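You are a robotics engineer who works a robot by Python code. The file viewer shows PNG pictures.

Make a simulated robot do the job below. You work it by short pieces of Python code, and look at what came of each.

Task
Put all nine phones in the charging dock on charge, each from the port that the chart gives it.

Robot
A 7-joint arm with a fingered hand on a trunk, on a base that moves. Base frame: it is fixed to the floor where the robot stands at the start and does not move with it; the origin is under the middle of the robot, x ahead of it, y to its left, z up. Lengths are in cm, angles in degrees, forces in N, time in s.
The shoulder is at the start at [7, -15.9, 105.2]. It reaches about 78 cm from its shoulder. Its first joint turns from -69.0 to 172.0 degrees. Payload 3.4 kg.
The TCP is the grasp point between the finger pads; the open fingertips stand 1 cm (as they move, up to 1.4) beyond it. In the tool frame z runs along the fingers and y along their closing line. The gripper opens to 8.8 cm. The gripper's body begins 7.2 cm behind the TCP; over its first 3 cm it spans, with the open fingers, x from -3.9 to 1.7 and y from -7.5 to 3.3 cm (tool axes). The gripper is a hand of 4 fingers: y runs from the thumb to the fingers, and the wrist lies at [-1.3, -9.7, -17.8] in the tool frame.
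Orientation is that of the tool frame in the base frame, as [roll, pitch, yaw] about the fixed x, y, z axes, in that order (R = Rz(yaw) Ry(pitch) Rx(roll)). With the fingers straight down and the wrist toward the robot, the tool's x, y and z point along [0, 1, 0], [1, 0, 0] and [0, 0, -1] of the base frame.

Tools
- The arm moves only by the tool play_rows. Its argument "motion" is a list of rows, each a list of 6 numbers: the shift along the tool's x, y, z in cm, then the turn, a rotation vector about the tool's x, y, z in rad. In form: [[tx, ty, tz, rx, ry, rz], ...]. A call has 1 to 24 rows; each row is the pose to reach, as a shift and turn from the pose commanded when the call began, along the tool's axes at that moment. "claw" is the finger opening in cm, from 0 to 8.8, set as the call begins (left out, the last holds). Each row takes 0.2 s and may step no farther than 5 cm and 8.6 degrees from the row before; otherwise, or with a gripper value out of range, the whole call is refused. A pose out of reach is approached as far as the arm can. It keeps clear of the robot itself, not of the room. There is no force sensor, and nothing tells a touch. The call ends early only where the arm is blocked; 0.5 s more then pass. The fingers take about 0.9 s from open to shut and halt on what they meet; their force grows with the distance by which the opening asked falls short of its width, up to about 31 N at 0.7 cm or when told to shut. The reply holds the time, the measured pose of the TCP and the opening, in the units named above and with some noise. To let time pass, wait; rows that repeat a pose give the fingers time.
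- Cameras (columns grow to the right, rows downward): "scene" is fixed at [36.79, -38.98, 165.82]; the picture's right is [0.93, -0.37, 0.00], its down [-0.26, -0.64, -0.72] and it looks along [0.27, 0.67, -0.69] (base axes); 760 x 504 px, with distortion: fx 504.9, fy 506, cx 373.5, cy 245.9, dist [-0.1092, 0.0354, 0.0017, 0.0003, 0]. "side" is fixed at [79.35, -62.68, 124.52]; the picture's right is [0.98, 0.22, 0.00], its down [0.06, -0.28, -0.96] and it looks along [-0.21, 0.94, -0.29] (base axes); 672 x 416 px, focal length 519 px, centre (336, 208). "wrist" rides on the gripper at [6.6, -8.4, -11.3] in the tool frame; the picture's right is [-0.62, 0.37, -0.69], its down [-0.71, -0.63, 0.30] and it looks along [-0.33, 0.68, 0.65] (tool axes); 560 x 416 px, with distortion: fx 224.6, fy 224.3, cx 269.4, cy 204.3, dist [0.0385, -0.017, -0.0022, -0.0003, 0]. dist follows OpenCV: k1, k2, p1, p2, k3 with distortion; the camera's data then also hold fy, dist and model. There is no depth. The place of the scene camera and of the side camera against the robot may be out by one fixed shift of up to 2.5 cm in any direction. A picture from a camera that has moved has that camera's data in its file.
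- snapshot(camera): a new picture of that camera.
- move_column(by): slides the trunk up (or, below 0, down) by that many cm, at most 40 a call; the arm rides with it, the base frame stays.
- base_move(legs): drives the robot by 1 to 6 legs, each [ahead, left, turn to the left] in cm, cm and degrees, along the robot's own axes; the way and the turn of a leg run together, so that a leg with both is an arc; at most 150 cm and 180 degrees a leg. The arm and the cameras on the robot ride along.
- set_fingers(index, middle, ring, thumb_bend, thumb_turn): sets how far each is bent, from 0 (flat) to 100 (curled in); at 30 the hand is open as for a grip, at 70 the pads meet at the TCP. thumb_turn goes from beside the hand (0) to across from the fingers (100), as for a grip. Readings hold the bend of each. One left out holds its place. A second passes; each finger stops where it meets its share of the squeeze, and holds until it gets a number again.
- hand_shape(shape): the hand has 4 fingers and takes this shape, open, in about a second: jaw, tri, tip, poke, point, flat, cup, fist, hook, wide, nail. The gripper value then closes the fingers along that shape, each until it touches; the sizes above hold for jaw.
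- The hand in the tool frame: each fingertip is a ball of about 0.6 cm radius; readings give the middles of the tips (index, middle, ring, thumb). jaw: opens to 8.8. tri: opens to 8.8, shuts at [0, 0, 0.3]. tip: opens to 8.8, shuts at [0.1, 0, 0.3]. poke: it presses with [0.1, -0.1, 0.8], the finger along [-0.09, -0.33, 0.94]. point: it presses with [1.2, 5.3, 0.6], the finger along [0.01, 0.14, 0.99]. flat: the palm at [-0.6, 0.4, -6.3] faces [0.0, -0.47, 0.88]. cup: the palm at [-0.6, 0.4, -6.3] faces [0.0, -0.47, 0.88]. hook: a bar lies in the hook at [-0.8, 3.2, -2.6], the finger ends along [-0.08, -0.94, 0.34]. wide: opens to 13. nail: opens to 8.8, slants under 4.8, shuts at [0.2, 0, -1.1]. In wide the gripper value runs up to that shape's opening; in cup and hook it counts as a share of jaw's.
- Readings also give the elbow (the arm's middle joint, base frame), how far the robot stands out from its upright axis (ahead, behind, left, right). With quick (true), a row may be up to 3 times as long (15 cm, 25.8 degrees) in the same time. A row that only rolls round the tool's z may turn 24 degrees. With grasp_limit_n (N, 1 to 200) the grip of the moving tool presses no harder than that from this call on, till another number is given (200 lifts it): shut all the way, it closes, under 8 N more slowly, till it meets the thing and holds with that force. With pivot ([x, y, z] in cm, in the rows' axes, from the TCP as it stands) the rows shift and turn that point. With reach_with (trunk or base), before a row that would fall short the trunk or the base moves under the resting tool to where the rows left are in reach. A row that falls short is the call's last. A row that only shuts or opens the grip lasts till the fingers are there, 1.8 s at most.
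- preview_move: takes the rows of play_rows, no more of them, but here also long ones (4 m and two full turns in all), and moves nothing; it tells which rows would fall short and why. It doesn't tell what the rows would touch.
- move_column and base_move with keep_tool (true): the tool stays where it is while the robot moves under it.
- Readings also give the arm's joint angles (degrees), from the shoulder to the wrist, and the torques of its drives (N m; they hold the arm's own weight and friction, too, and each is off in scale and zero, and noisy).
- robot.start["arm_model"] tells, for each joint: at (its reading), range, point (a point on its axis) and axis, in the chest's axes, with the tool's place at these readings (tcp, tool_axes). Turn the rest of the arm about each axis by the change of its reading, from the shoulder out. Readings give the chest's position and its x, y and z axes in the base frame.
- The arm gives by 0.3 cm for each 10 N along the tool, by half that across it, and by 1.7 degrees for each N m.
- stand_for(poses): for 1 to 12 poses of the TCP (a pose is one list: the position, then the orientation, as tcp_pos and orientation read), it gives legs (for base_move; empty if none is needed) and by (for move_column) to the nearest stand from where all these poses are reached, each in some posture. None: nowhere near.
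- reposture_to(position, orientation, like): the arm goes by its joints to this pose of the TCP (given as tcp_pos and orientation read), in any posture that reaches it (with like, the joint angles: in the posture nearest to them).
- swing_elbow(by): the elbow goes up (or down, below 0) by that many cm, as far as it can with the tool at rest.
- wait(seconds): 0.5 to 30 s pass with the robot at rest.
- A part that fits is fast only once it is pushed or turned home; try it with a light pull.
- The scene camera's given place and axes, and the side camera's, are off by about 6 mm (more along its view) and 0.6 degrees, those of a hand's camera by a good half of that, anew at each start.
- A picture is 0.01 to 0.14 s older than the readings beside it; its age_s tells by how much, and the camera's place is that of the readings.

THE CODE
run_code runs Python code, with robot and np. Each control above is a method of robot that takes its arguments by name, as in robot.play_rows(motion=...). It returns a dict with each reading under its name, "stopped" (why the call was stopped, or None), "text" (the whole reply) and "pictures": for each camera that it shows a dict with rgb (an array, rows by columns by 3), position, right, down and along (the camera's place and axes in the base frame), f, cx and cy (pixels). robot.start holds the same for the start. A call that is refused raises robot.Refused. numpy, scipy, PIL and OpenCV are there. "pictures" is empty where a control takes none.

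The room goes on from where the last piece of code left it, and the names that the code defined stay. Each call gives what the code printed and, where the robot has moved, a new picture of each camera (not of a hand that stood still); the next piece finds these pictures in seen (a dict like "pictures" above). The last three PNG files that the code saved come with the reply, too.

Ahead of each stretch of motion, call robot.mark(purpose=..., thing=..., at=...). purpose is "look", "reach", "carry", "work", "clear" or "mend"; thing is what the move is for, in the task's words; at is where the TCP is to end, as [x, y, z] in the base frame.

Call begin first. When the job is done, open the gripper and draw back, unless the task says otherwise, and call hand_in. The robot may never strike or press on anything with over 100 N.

Request:
begin()

```text
The code runs in /workdir/runs/start0.
t: 0.0
tcp_pos: [37.95, 11.12, 111.7]
orientation: [180.0, -0.1, 90.0]
opening: 8.76
shape: jaw
bend: [30.0, 30.0, 30.0, 30.0, 97.0]
fingertips: [[0.47, 4.83, 0.26], [-0.83, 5.03, 0.31], [-2.27, 5.02, -0.05], [0.01, -4.98, 0.05]]
joint angles: [148.4, 11.7, 80.1, 99.7, 109.9, 81.7, -95.3]
joint torques: [8.44, 2.69, 3.05, -4.59, -0.42, -0.1, -0.17]
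elbow: [21.98, -18.79, 128.9]
trunk travel left (down, up): [-67.5, 16.5]
robot x, y, heading: [0.24, 0.01, 0.0]
stands out: [44.5, 22.5, 22.2, 24.3]
chest position: [0.0, -0.01, 105.17]
chest axes: [[1.0, 0.0, -0.0003], [0.0, 1.0, 0.0005], [0.0003, -0.0005, 1.0]]
at 0 s; pictures: scene, wrist, side
```

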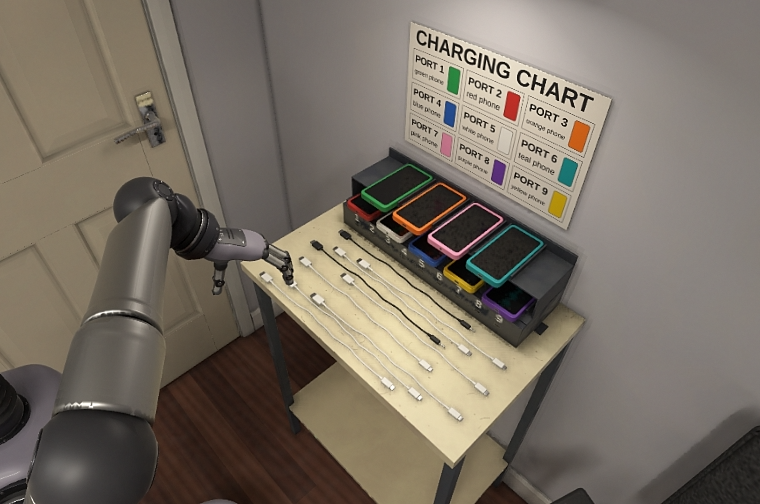

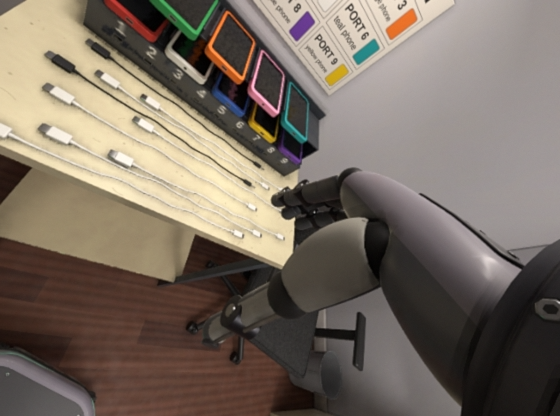

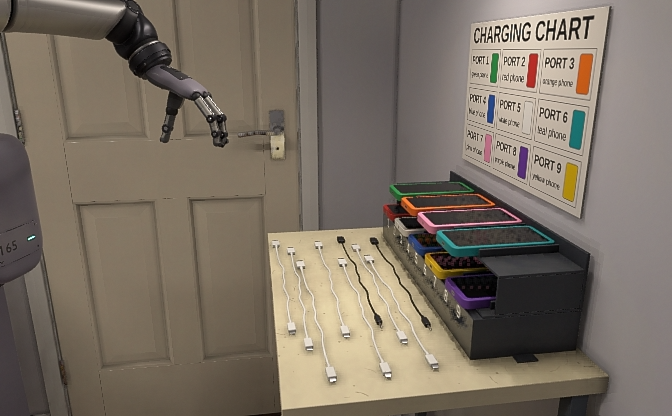

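```python
import numpy as np, cv2, json, os
from PIL import Image
print(os.getcwd())
S=robot.start
for k,v in S.items():
    if k!='pictures': print(k, v)
for n,p in S['pictures'].items():
    print(n,{k:(v if k!='rgb' else v.shape) for k,v in p.items()})
def crop(p,box,s,name):
    im=Image.fromarray(p['rgb'] if isinstance(p,dict) else p).crop(box)
    im=im.resize((int(im.width*s),int(im.height*s)),Image.LANCZOS); im.save(name); return im
P=S['pictures']
crop(P['scene'],(240,140,600,440),4,'a.png')
crop(P['side'],(260,160,620,416),4,'b.png')
crop(P['wrist'],(0,0,340,260),4,'c.png')
```

```text
/workdir/runs/start0
stopped None
text t: 0.0
tcp_pos: [37.95, 11.12, 111.7]
orientation: [180.0, -0.1, 90.0]
opening: 8.76
shape: jaw
bend: [30.0, 30.0, 30.0, 30.0, 97.0]
fingertips: [[0.47, 4.83, 0.26], [-0.83, 5.03, 0.31], [-2.27, 5.02, -0.05], [0.01, -4.98, 0.05]]
joint angles: [148.4, 11.7, 80.1, 99.7, 109.9, 81.7, -95.3]
joint torques: [8.44, 2.69, 3.05, -4.59, -0.42, -0.1, -0.17]
elbow: [21.98, -18.79, 128.9]
trunk travel left (down, up): [-67.5, 16.5]
robot x, y, heading: [0.24, 0.01, 0.0]
stands out: [44.5, 22.5, 22.2, 24.3]
chest position: [0.0, -0.01, 105.17]
chest axes: [[1.0, 0.0, -0.0003], [0.0, 1.0, 0.0005], [0.0003, -0.0005, 1.0]]
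t 0.0
tcp_pos [37.95, 11.12, 111.7]
orientation [180.0, -0.1, 90.0]
opening 8.76
shape jaw
bend [30.0, 30.0, 30.0, 30.0, 97.0]
fingertips [[0.47, 4.83, 0.26], [-0.83, 5.03, 0.31], [-2.27, 5.02, -0.05], [0.01, -4.98, 0.05]]
joint angles [148.4, 11.7, 80.1, 99.7, 109.9, 81.7, -95.3]
joint torques [8.44, 2.69, 3.05, -4.59, -0.42, -0.1, -0.17]
elbow [21.98, -18.79, 128.9]
trunk travel left (down, up) [-67.5, 16.5]
robot x, y, heading [0.24, 0.01, 0.0]
stands out [44.5, 22.5, 22.2, 24.3]
chest position [0.0, -0.01, 105.17]
chest axes [[1.0, 0.0, -0.0003], [0.0, 1.0, 0.0005], [0.0003, -0.0005, 1.0]]
arm_model {'at': [148.4, 11.74, 80.14, 99.65, 109.95, 81.66, -95.34], 'range': [[-66.0, 170.0], [-23.0, 147.0], [-147.0, 147.0], [2.0, 144.0], [-164.0, 164.0], [-115.0, 115.0], [-172.0, 172.0]], 'point': [[6.97, -9.16, 0.03], [6.97, -15.83, 0.04], [11.27, -17.53, 7.04], [22.03, -18.76, 23.6], [25.1, -9.65, 25.42], [28.31, 9.93, 24.23], [31.62, 9.92, 19.83]], 'axis': [[0.0, -1.0, 0.0005], [0.8519, -0.0002, -0.5237], [0.5127, -0.2031, 0.8342], [-0.8211, 0.168, 0.5456], [0.1614, 0.985, -0.0603], [-0.7948, 0.0935, -0.5996], [0.6022, -0.0004, -0.7983]], 'slides': [False, False, False, False, False, False, False], 'tcp': [38.01, 11.18, 6.45], 'tool_axes': [[0.0007, 1.0, 0.0], [1.0, -0.0007, 0.0005], [0.0005, 0.0, -1.0]]}
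scene {'position': array([ 36.79, -38.98, 165.82]), 'right': array([ 0.9278, -0.3732,  0.    ]), 'down': array([-0.2594, -0.6448, -0.719 ]), 'along': array([ 0.2683,  0.6671, -0.695 ]), 'f': 504.9, 'cx': 373.5, 'cy': 245.9, 'fy': 506.0, 'dist': array([-0.1092,  0.0354,  0.0017,  0.0003,  0.    ]), 'model': 'radial', 'age_s': 0.105, 'rgb': (504, 760, 3)}
wrist {'position': array([ 29.62,  17.57, 122.94]), 'right': array([ 0.3678, -0.6206,  0.6925]), 'down': array([-0.6307, -0.7137, -0.3046]), 'along': array([ 0.6833, -0.3247, -0.6539]), 'f': 224.6, 'cx': 269.4, 'cy': 204.3, 'fy': 224.3, 'dist': array([ 0.0385, -0.017 , -0.0022, -0.0003,  0.    ]), 'model': 'radial', 'age_s': 0.05, 'rgb': (416, 560, 3)}
side {'position': array([ 79.35, -62.68, 124.52]), 'right': array([0.9759, 0.2181, 0.    ]), 'down': array([ 0.0623, -0.2787, -0.9584]), 'along': array([-0.209 ,  0.9353, -0.2856]), 'f': 519.0, 'cx': 336.0, 'cy': 208.0, 'age_s': 0.123, 'rgb': (416, 672, 3)}
at 0 s; pictures: a.png, b.png, c.png
```

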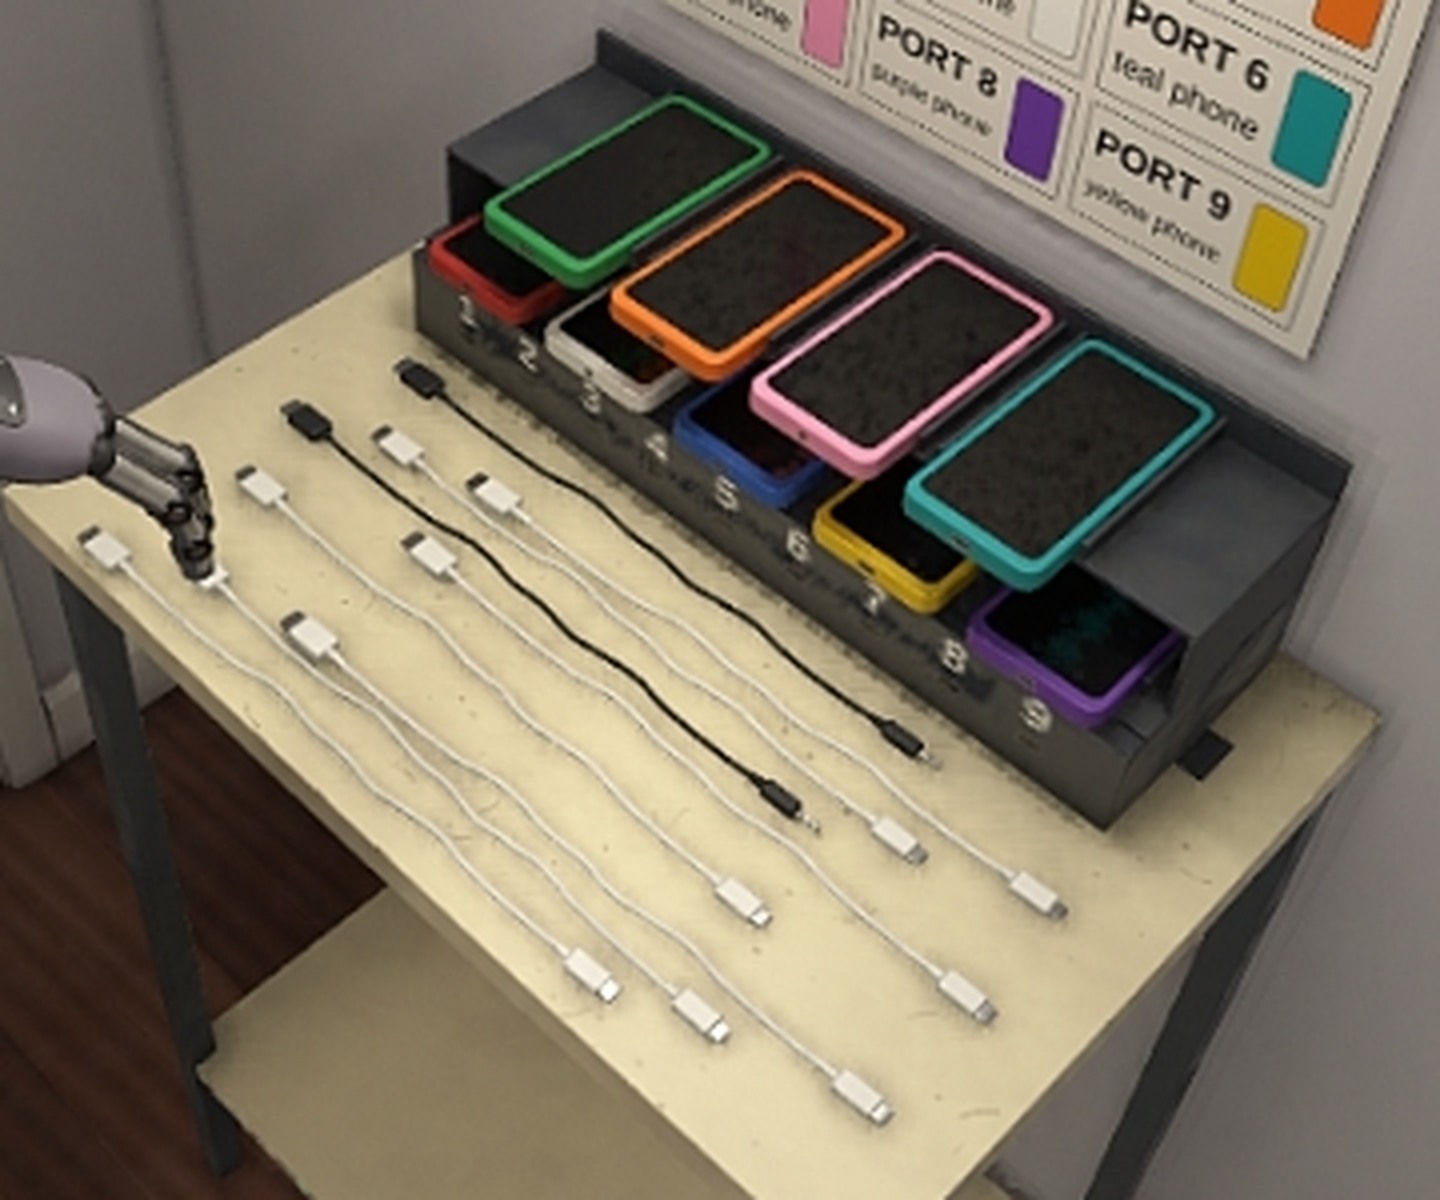

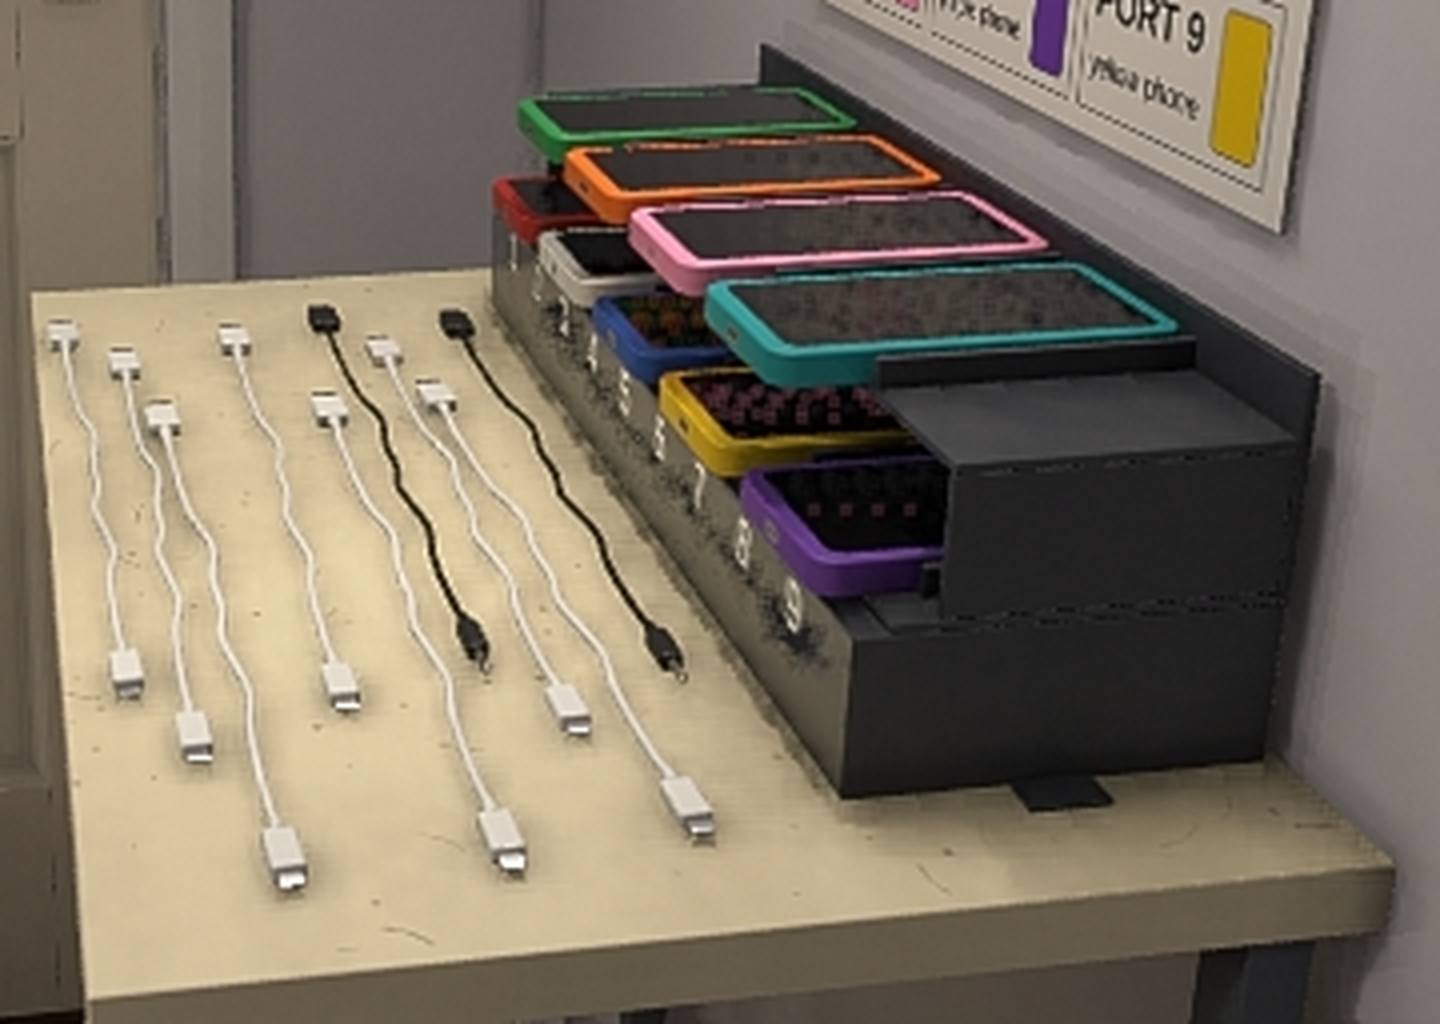

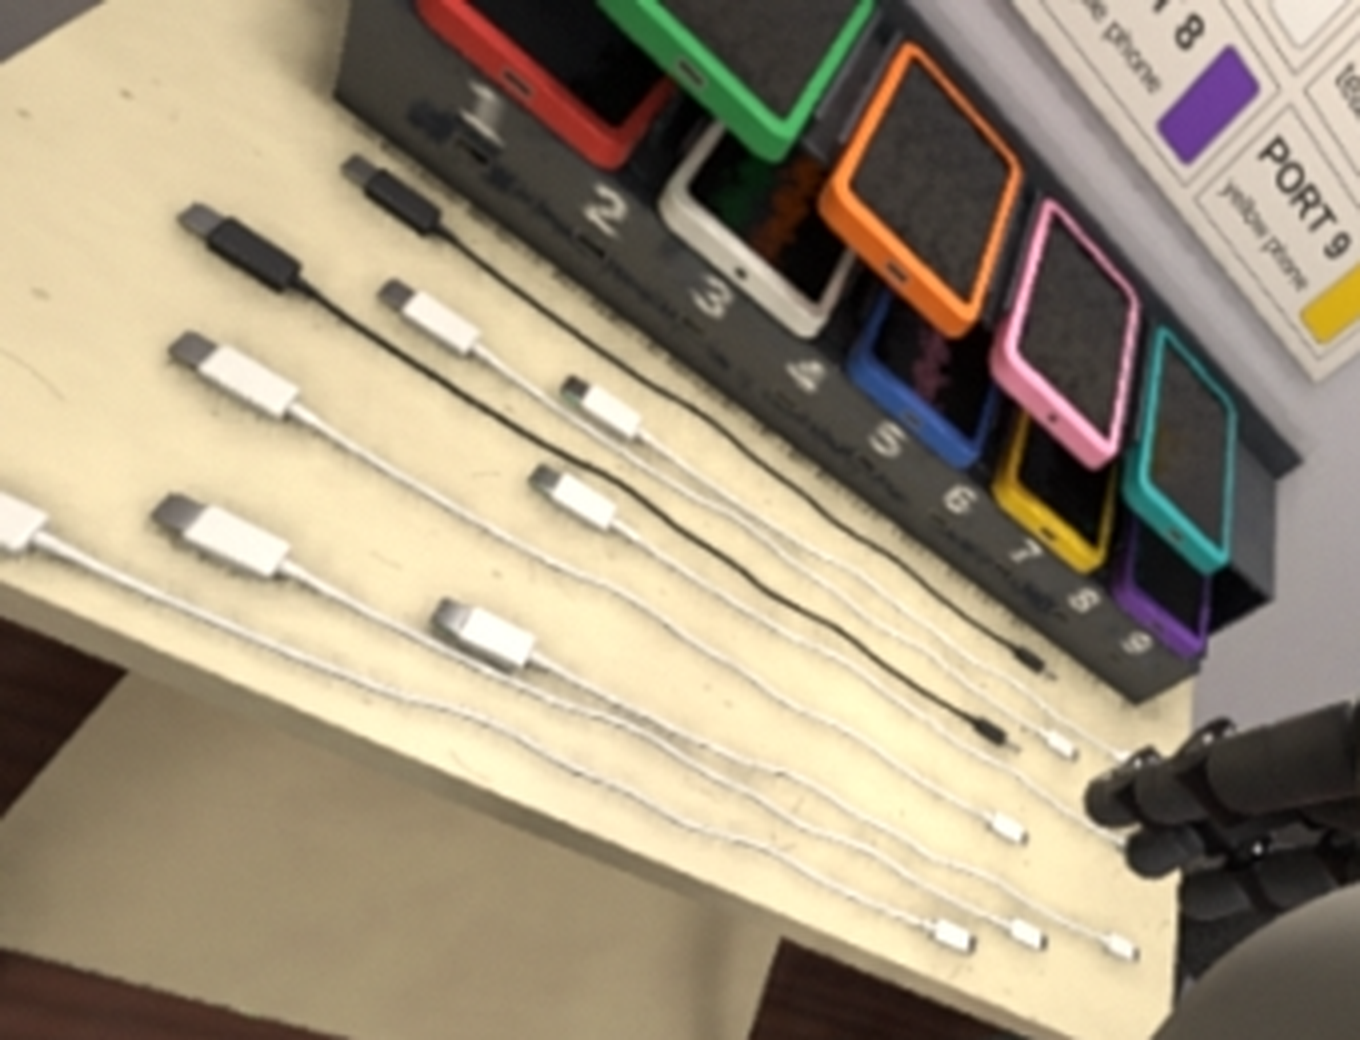

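```python
import time
from scipy.spatial.transform import Rotation as Rot
def snap(cam,n=1):
    ps=[robot.snapshot(camera=cam)['pictures'][cam] for i in range(n)]
    p=dict(ps[-1]); p['avg']=np.mean([q['rgb'].astype(float) for q in ps],0); p['rgb']=np.clip(p['avg']+.5,0,255).astype(np.uint8)
    p['position']=np.mean([q['position'] for q in ps],0)
    p['all']=ps
    return p
t0=time.time()
r=robot.snapshot(camera='scene'); print(r['text'], time.time()-t0)
A={c:snap(c,8) for c in ['scene','side','wrist']}
print(time.time()-t0)
for c in A:
    print(c, np.std([q['rgb'].astype(float) for q in A[c]['all']],0).mean(), [q['position'] for q in A[c]['all']][:3])
def crop(p,box,s,name=None,gamma=1.0,interp=Image.BICUBIC):
    a=p['rgb'] if isinstance(p,dict) else p
    if gamma!=1:
        src=p['avg'] if isinstance(p,dict) and 'avg' in p else a
        a=(255*(np.clip(src,0,255)/255.)**gamma).astype(np.uint8)
    im=Image.fromarray(a).crop(box)
    im=im.resize((int(im.width*s),int(im.height*s)),interp)
    if name: im.save(name)
    return im
crop(A['scene'],(335,190,535,350),7,'a.png',0.6)
crop(A['side'],(375,195,495,365),8,'b.png',0.6)
crop(A['wrist'],(75,0,315,180),6,'c.png',0.6)
```

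```text
taken 1.3332722187042236
14.37767481803894
scene 0.690318703328552 [array([ 36.79, -38.98, 165.82]), array([ 36.79, -38.98, 165.82]), array([ 36.79, -38.98, 165.82])]
side 0.6910070453937622 [array([ 79.35, -62.68, 124.52]), array([ 79.35, -62.68, 124.52]), array([ 79.35, -62.68, 124.52])]
wrist 5.322323559999747 [array([ 29.62,  17.57, 122.94]), array([ 29.62,  17.57, 122.94]), array([ 29.62,  17.57, 122.94])]
at 0 s; pictures: a.png, b.png, c.png
```

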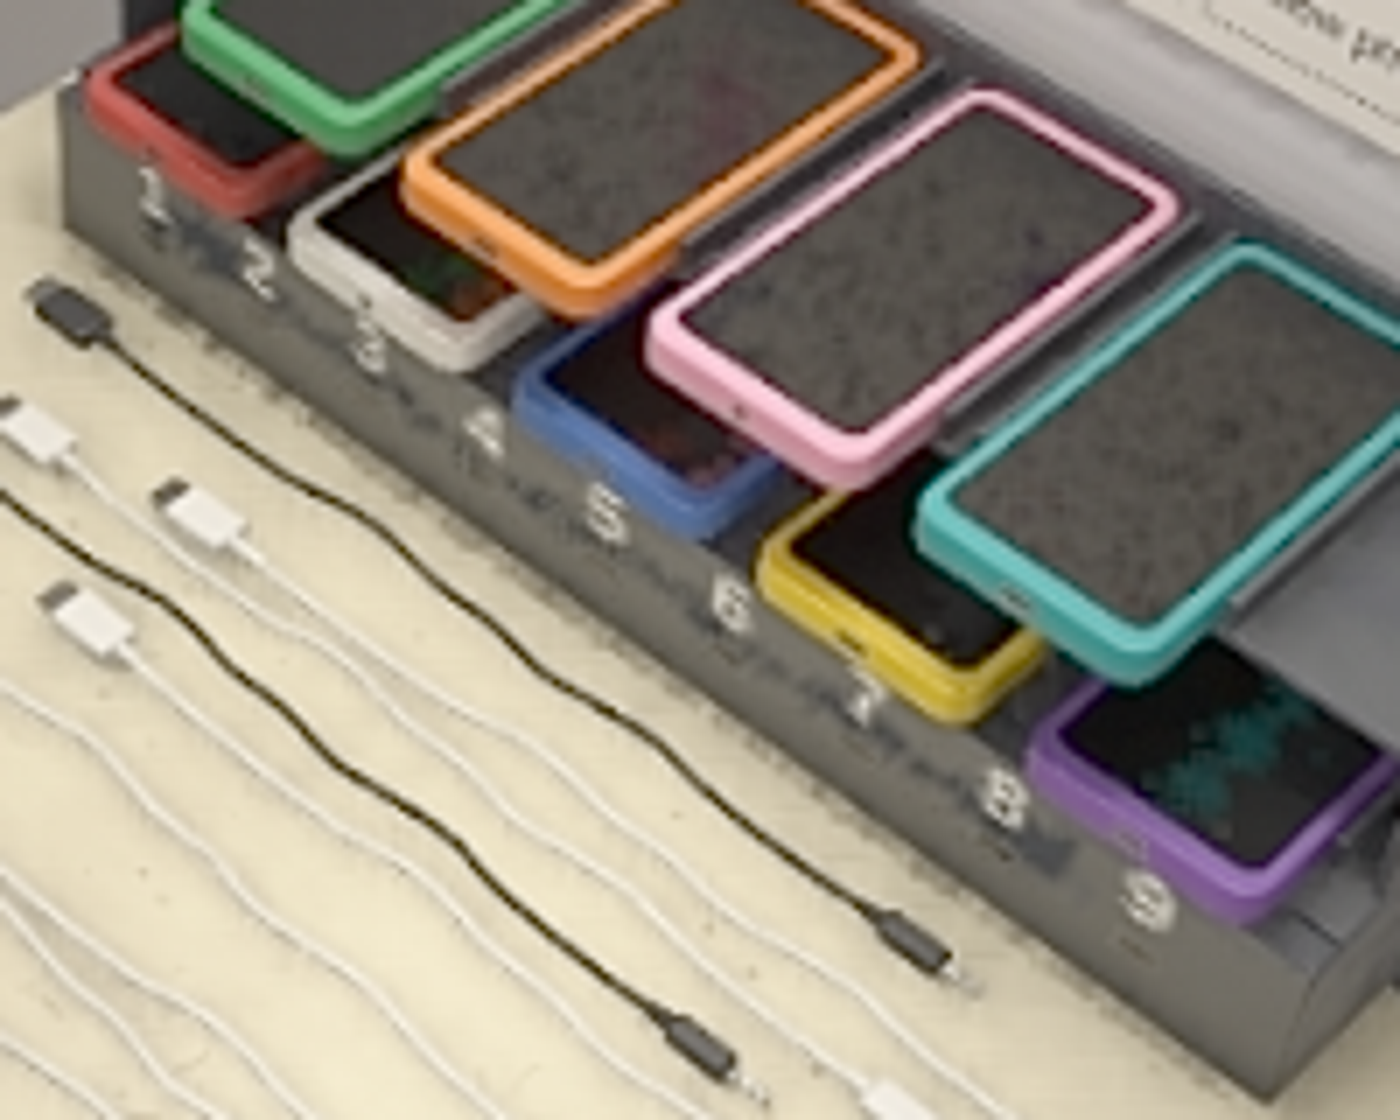

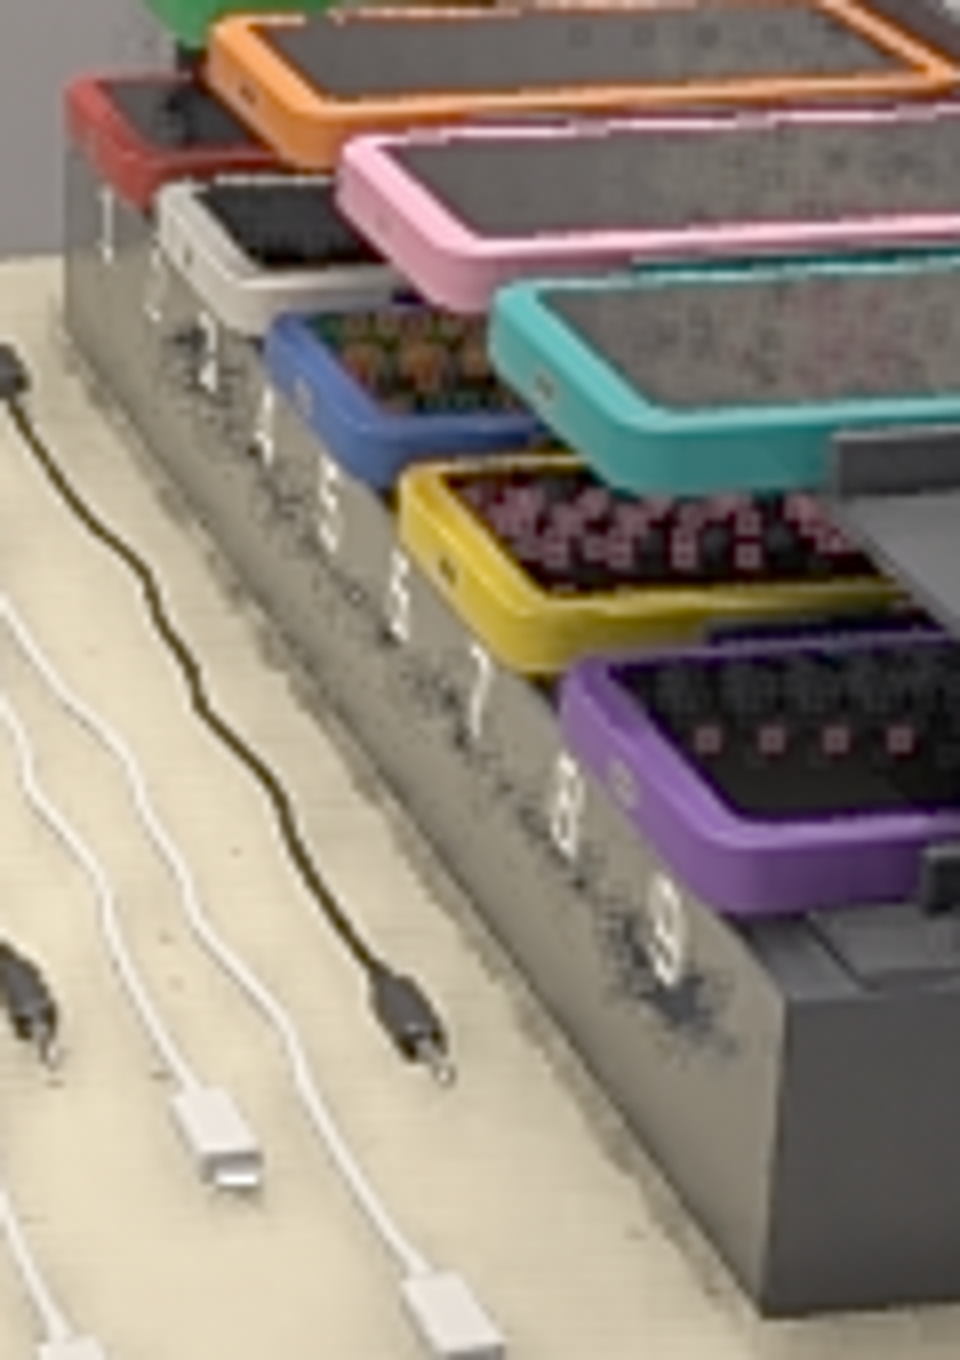

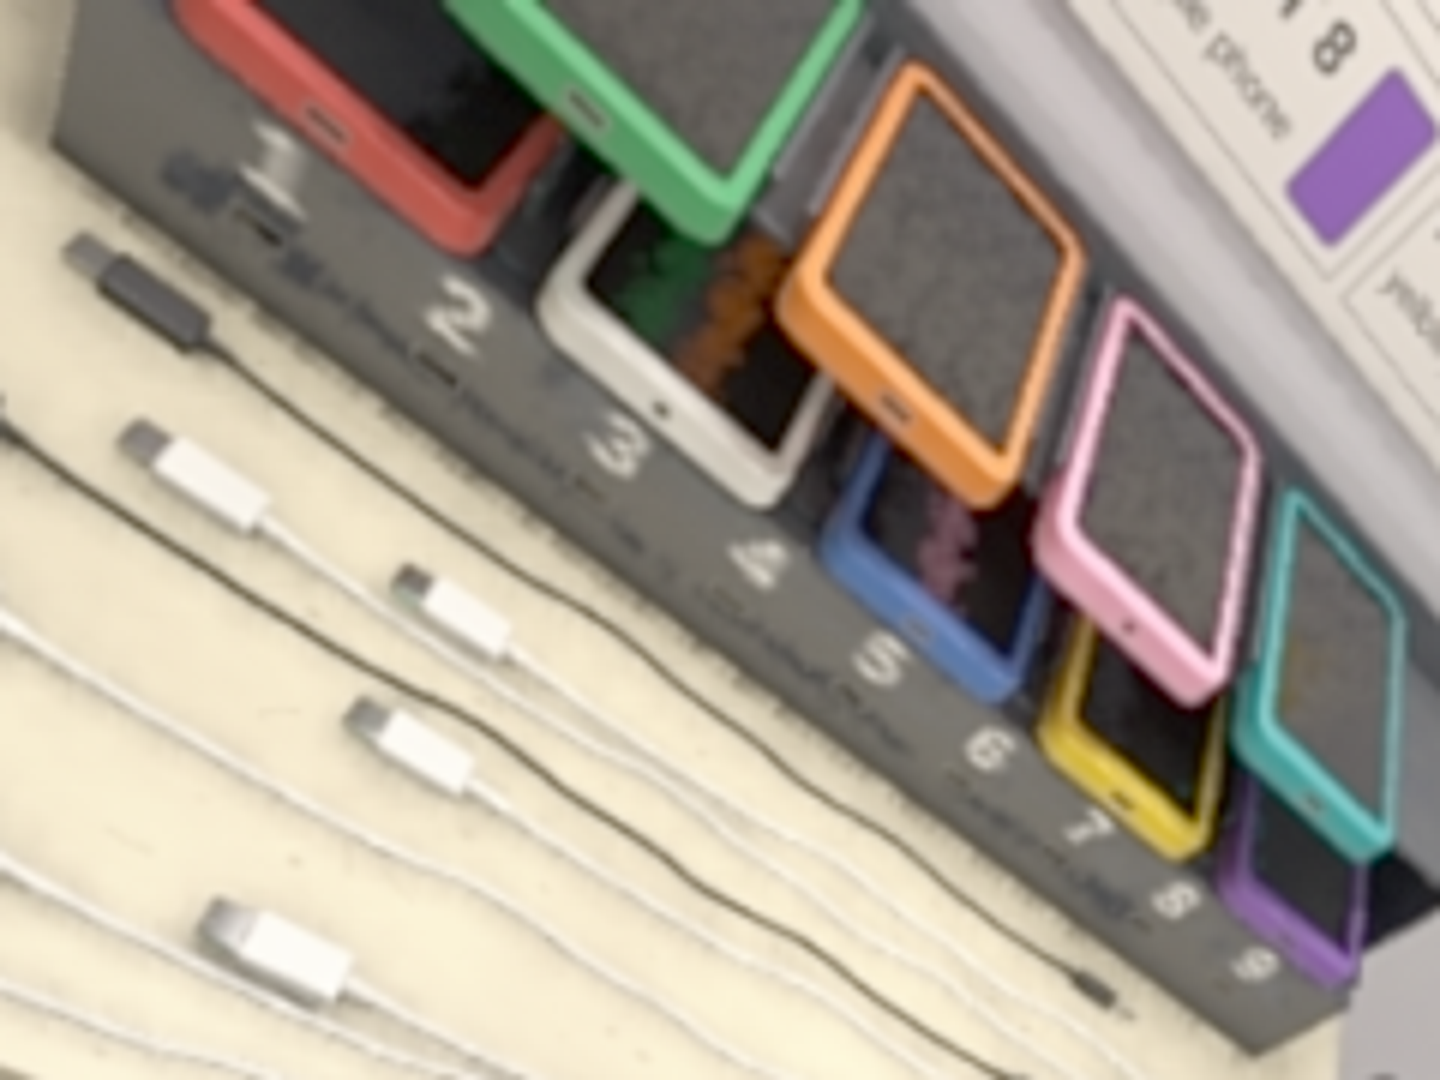

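```python
def camR(p): 
    M=np.array([p['right'],p['down'],p['along']]).T
    U,_,Vt=np.linalg.svd(M); return U@Vt
def KD(p):
    K=np.array([[p['f'],0,p['cx']],[0,p.get('fy',p['f']),p['cy']],[0,0,1.]])
    return K,np.array(p.get('dist',np.zeros(5)),float)
def proj(p,X):
    X=np.atleast_2d(np.array(X,float)); K,D=KD(p)
    Xc=(X-p['position'])@camR(p)
    x=Xc[:,0]/Xc[:,2]; y=Xc[:,1]/Xc[:,2]; r2=x*x+y*y
    k1,k2,p1,p2,k3=D
    g=1+k1*r2+k2*r2*r2+k3*r2**3
    xd=x*g+2*p1*x*y+p2*(r2+2*x*x); yd=y*g+p1*(r2+2*y*y)+2*p2*x*y
    return np.c_[K[0,0]*xd+K[0,2],K[1,1]*yd+K[1,2]]
def ray(p,uv):
    K,D=KD(p)
    n=cv2.undistortPointsIter(np.array(uv,float).reshape(-1,1,2),K,D,None,None,(3,100,1e-10)).reshape(-1,2)
    d=np.c_[n,np.ones(len(n))]@camR(p).T
    d/=np.linalg.norm(d,axis=1)[:,None]
    return d[0] if np.ndim(uv)==1 else d
def tri(obs):
    Am=np.zeros((3,3));b=np.zeros(3)
    for p,uv in obs:
        d=ray(p,uv);M=np.eye(3)-np.outer(d,d);Am+=M;b+=M@p['position']
    X=np.linalg.solve(Am,b)
    return X,[np.round(proj(p,X)[0]-uv,1) for p,uv in obs]
def onplane(p,uv,ax,val):
    d=ray(p,uv); t=(val-p['position'][ax])/d[...,ax]
    return p['position']+d*np.asarray(t)[...,None]
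np.set_printoptions(precision=2,suppress=True,linewidth=160)
sc=lambda x,y:np.array([335+x/7,190+y/7]); sd=lambda x,y:np.array([375+x/8,195+y/8]); wr=lambda x,y:np.array([75+x/6,y/6])
sc4=lambda x,y:np.array([240+x/4,140+y/4]); sd4=lambda x,y:np.array([260+x/4,160+y/4]); wr4=lambda x,y:np.array([x/4,y/4])
C0={'dockBR':(sc(1270,1100),sd(762,1315),wr(1255,1055)),
'dockBL':(sc(65,225),sd(65,335),wr(52,145)),
'red':(sc(146,158),sd(92,140),wr(325,125)),
'green':(sc(255,90),None,wr(587,110)),
'white':(sc(364,303),sd(188,255),wr(661,409)),
'orange':(sc(485,248),sd(247,97),wr(895,409)),
'blue':(sc(598,470),sd(304,400),wr(917,630)),
'pink':(sc(740,410),sd(385,220),wr(1129,627)),
'yellow':(sc(851,640),sd(447,571),wr(1124,800)),
'teal':(sc(1015,598),sd(544,386),wr(1312,805)),
'purple':(sc(1130,840),sd(622,785),wr(1285,942)),
'A1':(sc4(106,551),sd4(62,334),None),
'A3':(sc4(313,637),sd4(162,414),wr4(492,637)),
'A4':(sc4(263,487),sd4(234,338),wr4(248,381)),
'A5':(sc4(433,555),sd4(329,405),wr4(583,499)),
'A6':(sc4(310,421),sd4(324,318),wr4(251,254)),
'A7':(sc4(401,447),sd4(385,348),wr4(441,321)),
'A8':(sc4(498,497),sd4(436,393),wr4(610,411)),
'A9':(sc4(423,380),sd4(457,323),wr4(402,201)),
'B1':(sc4(587,970),sd4(126,664),wr4(953,934)),
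'B2':(sc4(696,1011),sd4(194,729),wr4(1025,932)),
'B3':(sc4(857,1093),sd4(284,846),wr4(1119,945)),
'B4':(sc4(739,898),sd4(340,680),wr4(1007,826)),
'B5':(sc4(963,993),sd4(501,827),None),
'B6':(sc4(780,797),sd4(472,637),wr4(989,731)),
'B7':(sc4(895,837),sd4(569,703),wr4(1060,743)),
'B8':(sc4(1035,892),sd4(686,796),None),
'B9':(sc4(903,737),sd4(662,647),wr4(1029,659)),
}
for k,(a,b,c) in C0.items():
    o=[(A['scene'],a)]+([(A['side'],b)] if b is not None else [])
    s=k+' '
    if len(o)==2: s+=str(tri(o))
    if c is not None: s+='  | '+str(tri([(A['scene'],a),(A['wrist'],c)]))
    print(s)
```

```text
dockBR (array([83.8 ,  2.96, 83.78]), [array([-0.,  0.]), array([ 0., -0.])])  | (array([80.91,  0.44, 86.98]), [array([-2.2,  5.5]), array([ 1.3, -3.7])])
dockBL (array([65.14, 50.6 , 83.56]), [array([ 0.3, -0.5]), array([-0.5,  0.4])])  | (array([63.45, 46.03, 86.48]), [array([-0.4,  3.9]), array([-0.4, -6.7])])
red (array([66.3 , 44.62, 91.22]), [array([ 1. , -1.3]), array([-1.4,  1. ])])  | (array([64.53, 40.46, 93.54]), [array([-0.2,  3.9]), array([-0.2, -6.8])])
green   | (array([66.57, 36.2 , 98.88]), [array([0. , 4.1]), array([ 0.1, -7. ])])
white (array([69.98, 35.25, 91.37]), [array([ 0.7, -0.9]), array([-1. ,  0.7])])  | (array([68.13, 31.69, 93.54]), [array([-0.6,  4.4]), array([ 0.7, -5.8])])
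orange (array([71.69, 30.52, 96.96]), [array([ 0.6, -0.8]), array([-0.9,  0.7])])  | (array([69.84, 27.16, 98.95]), [array([-0.4,  4.5]), array([ 0.9, -5.8])])
blue (array([73.6 , 26.  , 91.26]), [array([ 0.6, -0.8]), array([-0.9,  0.7])])  | (array([71.55, 22.81, 93.48]), [array([-1. ,  4.6]), array([ 1.1, -4.8])])
pink (array([75.41, 21.54, 97.1 ]), [array([ 0.6, -0.8]), array([-0.9,  0.7])])  | (array([73.28, 18.43, 99.14]), [array([-0.9,  5.2]), array([ 1.4, -5.2])])
yellow (array([77.27, 17.18, 91.16]), [array([ 0.3, -0.4]), array([-0.5,  0.4])])  | (array([74.8 , 13.98, 93.88]), [array([-1.4,  5.3]), array([ 1.4, -4.6])])
teal (array([78.96, 12.51, 96.99]), [array([ 0.5, -0.6]), array([-0.8,  0.6])])  | (array([76.48,  9.6 , 99.22]), [array([-1.4,  5.9]), array([ 1.7, -4.8])])
purple (array([80.83,  7.91, 91.15]), [array([ 0.3, -0.4]), array([-0.6,  0.4])])  | (array([78.17,  5.19, 93.75]), [array([-1.8,  5.8]), array([ 1.5, -4.3])])
A1 (array([42.9 , 38.81, 84.39]), [array([ 0.4, -0.7]), array([-0.7,  0.5])])
A3 (array([51.61, 28.58, 84.62]), [array([ 0.5, -0.8]), array([-0.8,  0.6])])  | (array([50.2 , 25.43, 87.26]), [array([-2.5,  3.9]), array([ 2.2, -5.6])])
A4 (array([52.29, 40.25, 84.41]), [array([ 0.4, -0.6]), array([-0.6,  0.4])])  | (array([50.94, 36.29, 87.29]), [array([-1.7,  4. ]), array([ 1.3, -6.7])])
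A5 (array([59.4 , 31.71, 84.55]), [array([ 0.4, -0.6]), array([-0.7,  0.5])])  | (array([57.79, 28.26, 87.27]), [array([-1.7,  4.1]), array([ 1.3, -5.3])])
A6 (array([56.4 , 44.44, 84.38]), [array([ 0.5, -0.7]), array([-0.7,  0.5])])  | (array([55.01, 40.62, 86.8 ]), [array([-1.1,  4.1]), array([ 0.5, -7. ])])
A7 (array([60.61, 40.38, 84.44]), [array([ 0.5, -0.8]), array([-0.8,  0.6])])  | (array([59.  , 36.51, 87.09]), [array([-1.1,  4.1]), array([ 0.7, -6. ])])
A8 (array([64.32, 34.56, 84.48]), [array([ 0.5, -0.8]), array([-0.8,  0.6])])  | (array([62.58, 31.06, 86.99]), [array([-1.3,  4.2]), array([ 0.9, -5.3])])
A9 (array([63.75, 45.39, 84.3 ]), [array([ 0.6, -0.8]), array([-0.9,  0.6])])  | (array([62.13, 41.46, 86.73]), [array([-0.7,  4. ]), array([ 0.1, -6.4])])
B1 (array([57.16,  5.11, 84.47]), [array([ 0.2, -0.3]), array([-0.4,  0.3])])  | (array([55.46,  2.86, 87.43]), [array([-3.5,  4.5]), array([ 1.8, -4.5])])
B2 (array([60.9 ,  1.39, 84.34]), [array([ 0.1, -0.3]), array([-0.3,  0.2])])  | (array([59.04, -0.72, 87.28]), [array([-3.5,  4.8]), array([ 1.7, -4.3])])
B3 (array([65.72, -4.93, 84.34]), [array([ 0.1, -0.3]), array([-0.3,  0.2])])  | (array([63.67, -6.77, 87.19]), [array([-3.5,  5.2]), array([ 1.5, -4. ])])
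B4 (array([65.33,  6.06, 84.27]), [array([ 0.2, -0.3]), array([-0.4,  0.3])])  | (array([63.3 ,  3.63, 87.3 ]), [array([-2.8,  4.8]), array([ 1.5, -4.1])])
B5 (array([72.54, -2.41, 84.39]), [array([ 0.3, -0.4]), array([-0.6,  0.4])])
B6 (array([69.73, 10.52, 84.23]), [array([ 0.2, -0.3]), array([-0.3,  0.3])])  | (array([67.52,  7.83, 87.14]), [array([-2.5,  5.2]), array([ 1.6, -4.4])])
B7 (array([73.92,  6.38, 84.17]), [array([ 0.3, -0.5]), array([-0.7,  0.5])])  | (array([71.43,  3.75, 87.27]), [array([-2.4,  5.1]), array([ 1.4, -3.9])])
B8 (array([78.48,  1.  , 84.27]), [array([ 0.2, -0.4]), array([-0.5,  0.4])])
B9 (array([77.12, 11.43, 84.21]), [array([ 0.1, -0.2]), array([-0.2,  0.1])])  | (array([74.64,  8.64, 87.11]), [array([-2.1,  5.4]), array([ 1.4, -4.2])])
at 0 s; pictures: none, as the robot has not moved
```

```python
def montage(ims,name,cols=None):
    cols=cols or len(ims); rows=(len(ims)+cols-1)//cols
    w=max(i.width for i in ims)+4;h=max(i.height for i in ims)+4
    M=Image.new('RGB',(w*cols,h*rows),(255,255,255))
    for k,i in enumerate(ims): M.paste(i,((k%cols)*w,(k//cols)*h))
    M.save(name)
montage([crop(A['side'],(140,55,240,155),7,gamma=.7),crop(A['scene'],(205,215,305,315),7,gamma=.7)],'a.png')
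crop(A['scene'],(395,15,620,235),4,'b.png')
montage([crop(A['scene'],(375,315,515,430),6,gamma=1.3),crop(A['side'],(280,305,450,390),5,gamma=1.3)],'c.png')
```

```text
at 0 s; pictures: a.png, b.png, c.png
```

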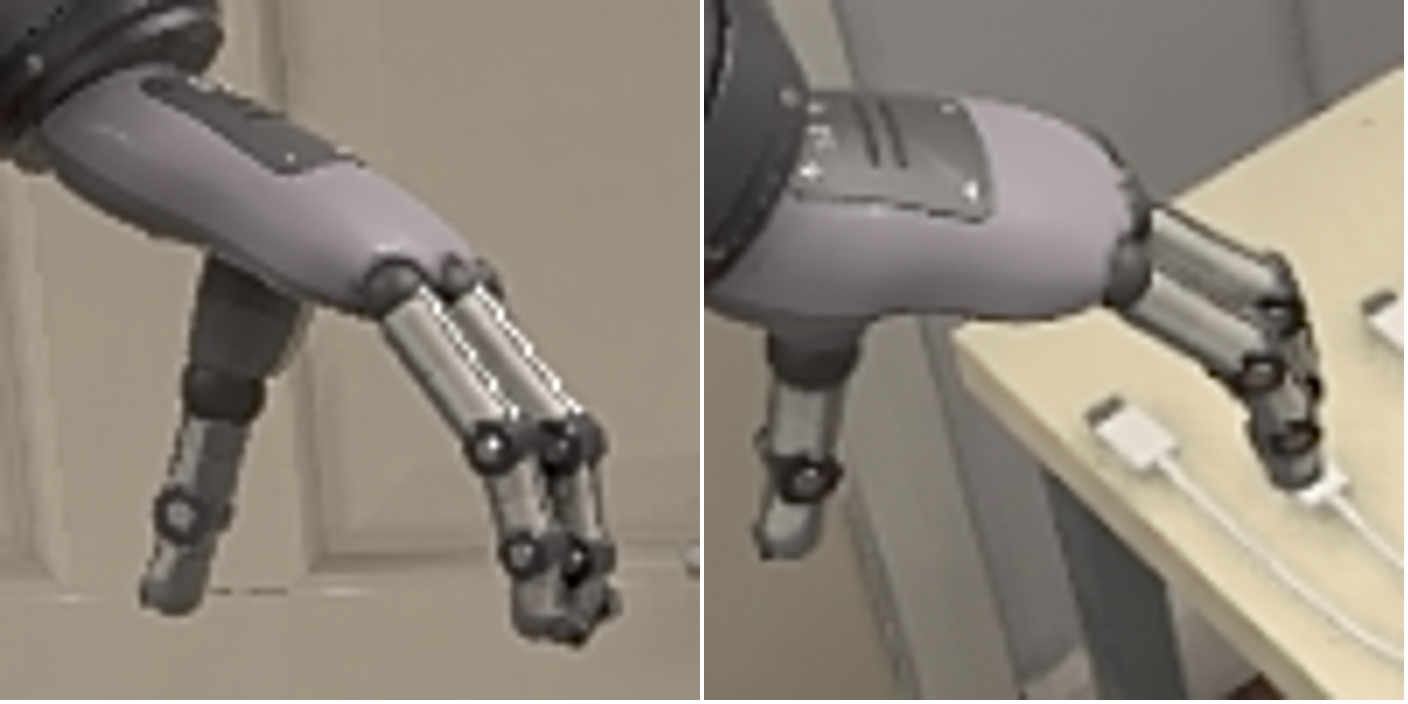

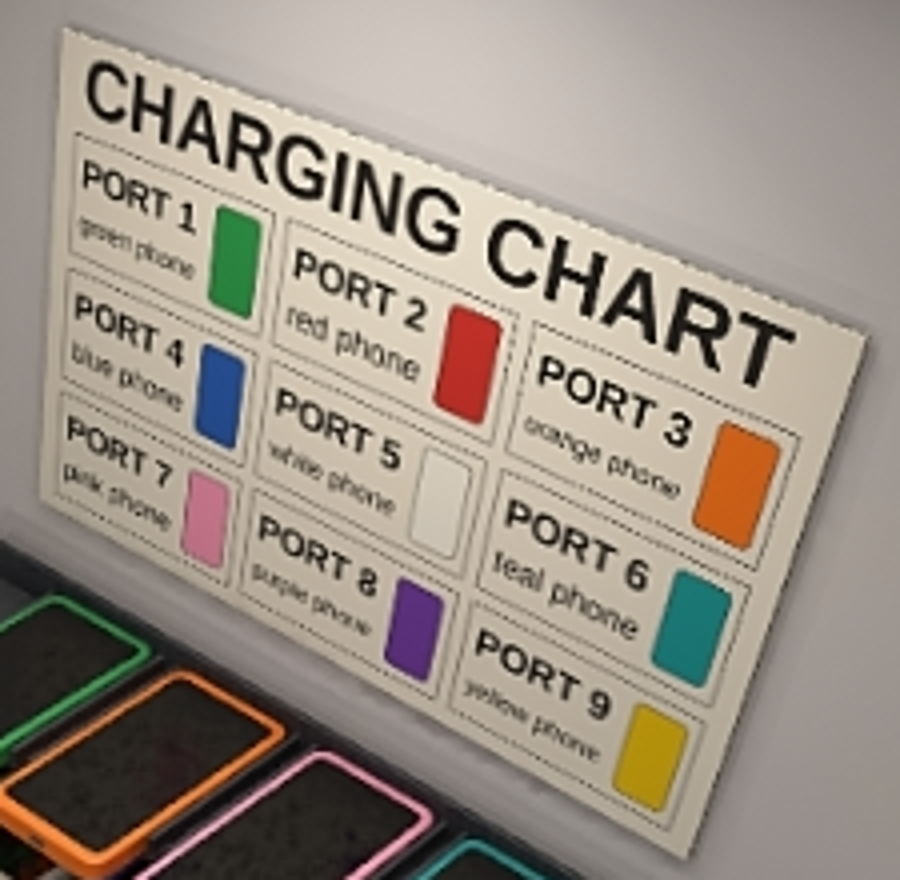

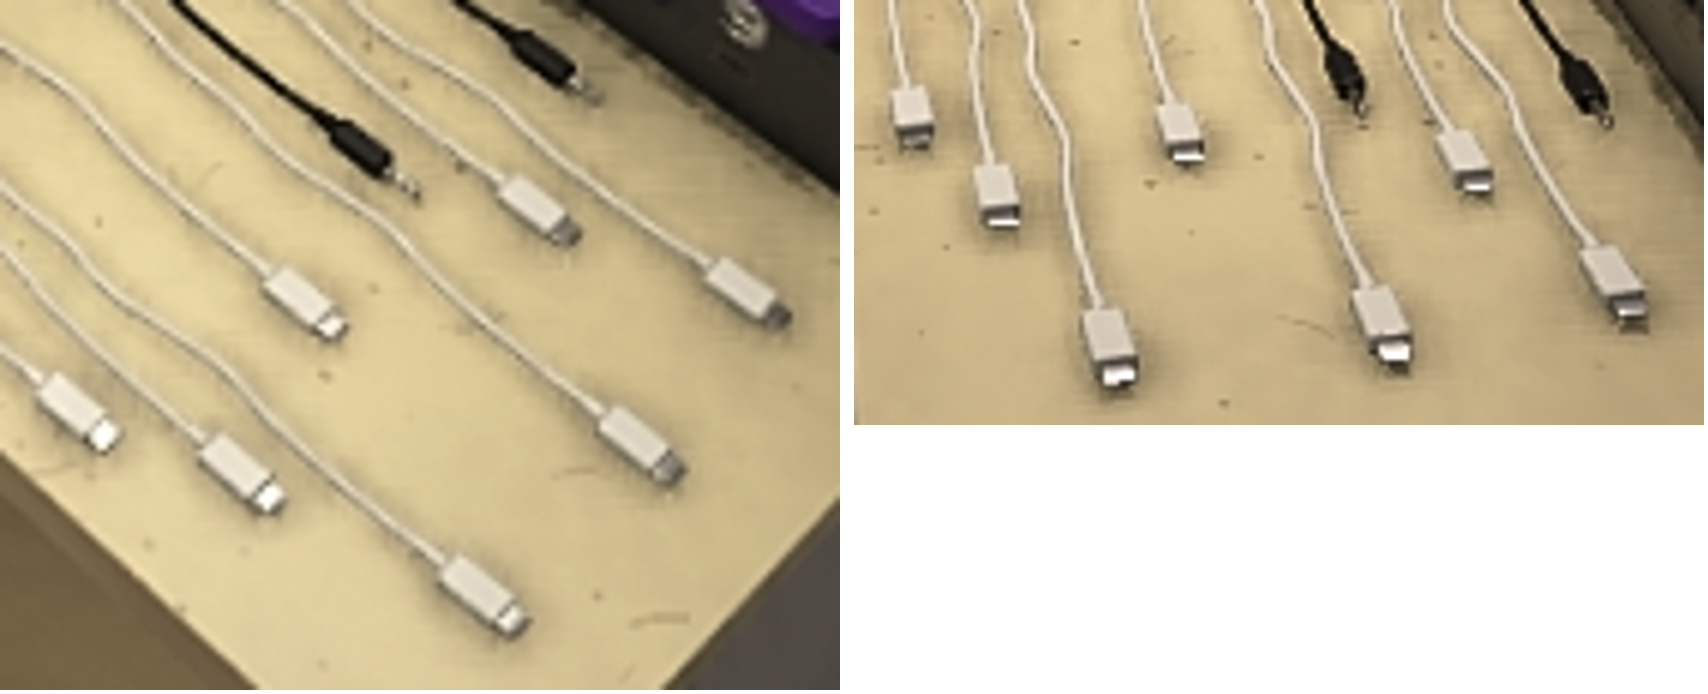

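```python
from scipy.optimize import least_squares
def Rof(o): return Rot.from_euler('xyz',o,degrees=True).as_matrix()
def eul(R): return Rot.from_matrix(R).as_euler('xyz',degrees=True)
def adj(p,dp,dr):
    q={k:v for k,v in p.items()}; R=Rot.from_rotvec(np.radians(dr)).as_matrix()@camR(p)
    q['position']=p['position']+dp; q['right'],q['down'],q['along']=R.T; return q
R0=Rof(S['orientation']);p0=np.array(S['tcp_pos']);tips=p0+np.array(S['fingertips'])@R0.T
known=[('side',tips[3],(165.0,138.6)),('side',tips[2],(217.1,142.1)),('scene',tips[3],(216.3,290.7)),('scene',tips[2],(289.4,281.0))]
names=list(C0)
X0=np.array([tri([(A['scene'],C0[k][0]),(A['wrist'],C0[k][2]) if C0[k][2] is not None else (A['side'],C0[k][1])])[0] for k in names])
def cams(x):
    return {'scene':adj(A['scene'],x[:3]+x[3:6],x[6:9]),'side':adj(A['side'],x[:3]+x[9:12],x[12:15]),'wrist':adj(A['wrist'],x[15:18],x[18:21])}
def res(x):
    c=cams(x);X=x[21:].reshape(-1,3);r=[x[:3]/1.5,x[3:6]/.5,x[6:9]/.4,x[9:12]/.5,x[12:15]/.4,x[15:18]/.25,x[18:21]/.3]
    for j,n in enumerate(['scene','side','wrist']):
        idx=[i for i,k in enumerate(names) if C0[k][j] is not None]
        r.append((proj(c[n],X[idx])-np.array([C0[names[i]][j] for i in idx])).ravel()/.5)
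    for n,Xk,uv in known: r.append((proj(c[n],Xk)[0]-uv)/.8)
    zs=X[[i for i,k in enumerate(names) if k[0]=='A'],2]; r.append((zs-zs.mean())/.05)
    zs=X[[i for i,k in enumerate(names) if k[0]=='B'],2]; r.append((zs-zs.mean())/.08)
    return np.concatenate(r)
sol=least_squares(res,np.r_[np.zeros(21),X0.ravel()])
print(sol.x[:21].reshape(-1,3),np.sqrt(np.mean(sol.fun**2)))
CAM=cams(sol.x);XW=dict(zip(names,sol.x[21:].reshape(-1,3)))
ph=['red','green','white','orange','blue','pink','yellow','teal','purple']
Pp=np.array([XW[k] for k in ph]); d=np.polyfit(np.arange(9),Pp[:,:2],1)[0]; print('pitch',np.linalg.norm(d),np.degrees(np.arctan2(d[0],-d[1])))
U=np.r_[d/np.linalg.norm(d),0];V=np.cross([0,0,1],U);O=np.r_[XW['blue'][:2],0]
RD=np.array([U,V,[0,0,1]]).T
toD=lambda X:(np.array(X)-O)@RD
toW=lambda D:O+np.array(D)@RD.T
for k in names: print(k,XW[k],toD(XW[k]))
for n,uv in [('tFL',sd4(33,293)),('tFR',sd4(88,1000)),('tBR',sd4(1393,866))]: print(n,toD(onplane(CAM['side'],uv,2,XW['dockBR'][2])))
for n,uv in [('tFR',(451,466)),('tBR',sc4(1381,714)),('tFL',sc4(4,487))]: print(n,toD(onplane(CAM['scene'],uv,2,XW['dockBR'][2])))
print('robot',toD([0,0,0]))
```

```text
[[-1.08 -1.33  0.01]
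 [ 0.28 -0.38 -0.03]
 [-0.03  0.14 -0.38]
 [-0.4   0.23  0.03]
 [ 0.11  0.01  0.12]
 [ 0.44  0.26 -0.15]
 [ 0.19 -0.14  0.25]] 0.4525550605332955
pitch 4.80778865779385 21.533189465593193
dockBR [82.09  0.03 85.2 ] [24.87  0.79 85.2 ]
dockBL [64.   46.46 85.2 ] [-24.96   1.    85.2 ]
red [65.11 40.76 92.54] [-19.25  -0.06  92.54]
green [66.92 36.27 98.12] [-14.41  -0.02  98.12]
white [68.69 31.85 92.52] [-9.65  0.   92.52]
orange [70.38 27.24 98.  ] [-4.74 -0.12 98.  ]
blue [72.23 22.87 92.36] [ 0.    0.   92.36]
pink [74.   18.42 98.09] [ 4.79  0.01 98.09]
yellow [75.78 13.94 92.41] [ 9.61  0.02 92.41]
teal [77.43  9.46 98.01] [14.39 -0.08 98.01]
purple [79.24  4.94 92.32] [19.25 -0.06 92.32]
A1 [42.17 35.5  85.7 ] [-22.77 -23.33  85.7 ]
A3 [50.62 25.71 85.7 ] [-10.57 -19.06  85.7 ]
A4 [51.39 36.82 85.71] [-20.62 -14.27  85.71]
A5 [58.36 28.56 85.73] [-10.38 -10.81  85.73]
A6 [55.35 40.92 85.69] [-22.98  -9.08  85.69]
A7 [59.55 36.9  85.72] [-17.71  -6.65  85.72]
A8 [63.15 31.31 85.71] [-11.18  -5.35  85.71]
A9 [62.57 41.73 85.69] [-21.08  -2.07  85.69]
B1 [56.11  2.5  85.59] [ 13.04 -22.48  85.59]
B2 [59.77 -1.2  85.53] [ 17.82 -20.43  85.53]
B3 [64.49 -7.41 85.53] [ 25.33 -18.32  85.53]
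B4 [64.12  3.29 85.54] [ 15.24 -14.73  85.54]
B5 [71.16 -4.98 85.58] [ 25.52 -11.22  85.58]
B6 [68.4   7.61 85.52] [12.79 -9.16 85.52]
B7 [72.5   3.46 85.53] [18.16 -6.87 85.53]
B8 [76.95 -1.75 85.56] [24.64 -4.64 85.56]
B9 [75.61  8.44 85.53] [14.67 -2.16 85.53]
tFL [-30.99 -24.65  85.2 ]
tFR [ 31.48 -24.91  85.2 ]
tBR [31.31 16.56 85.2 ]
tFR [ 30.89 -25.68  85.2 ]
tBR [30.8  16.79 85.2 ]
tFL [-31.22 -24.46  85.2 ]
robot [ -5.23 -75.58   0.  ]
at 0 s; pictures: none, as the robot has not moved
```

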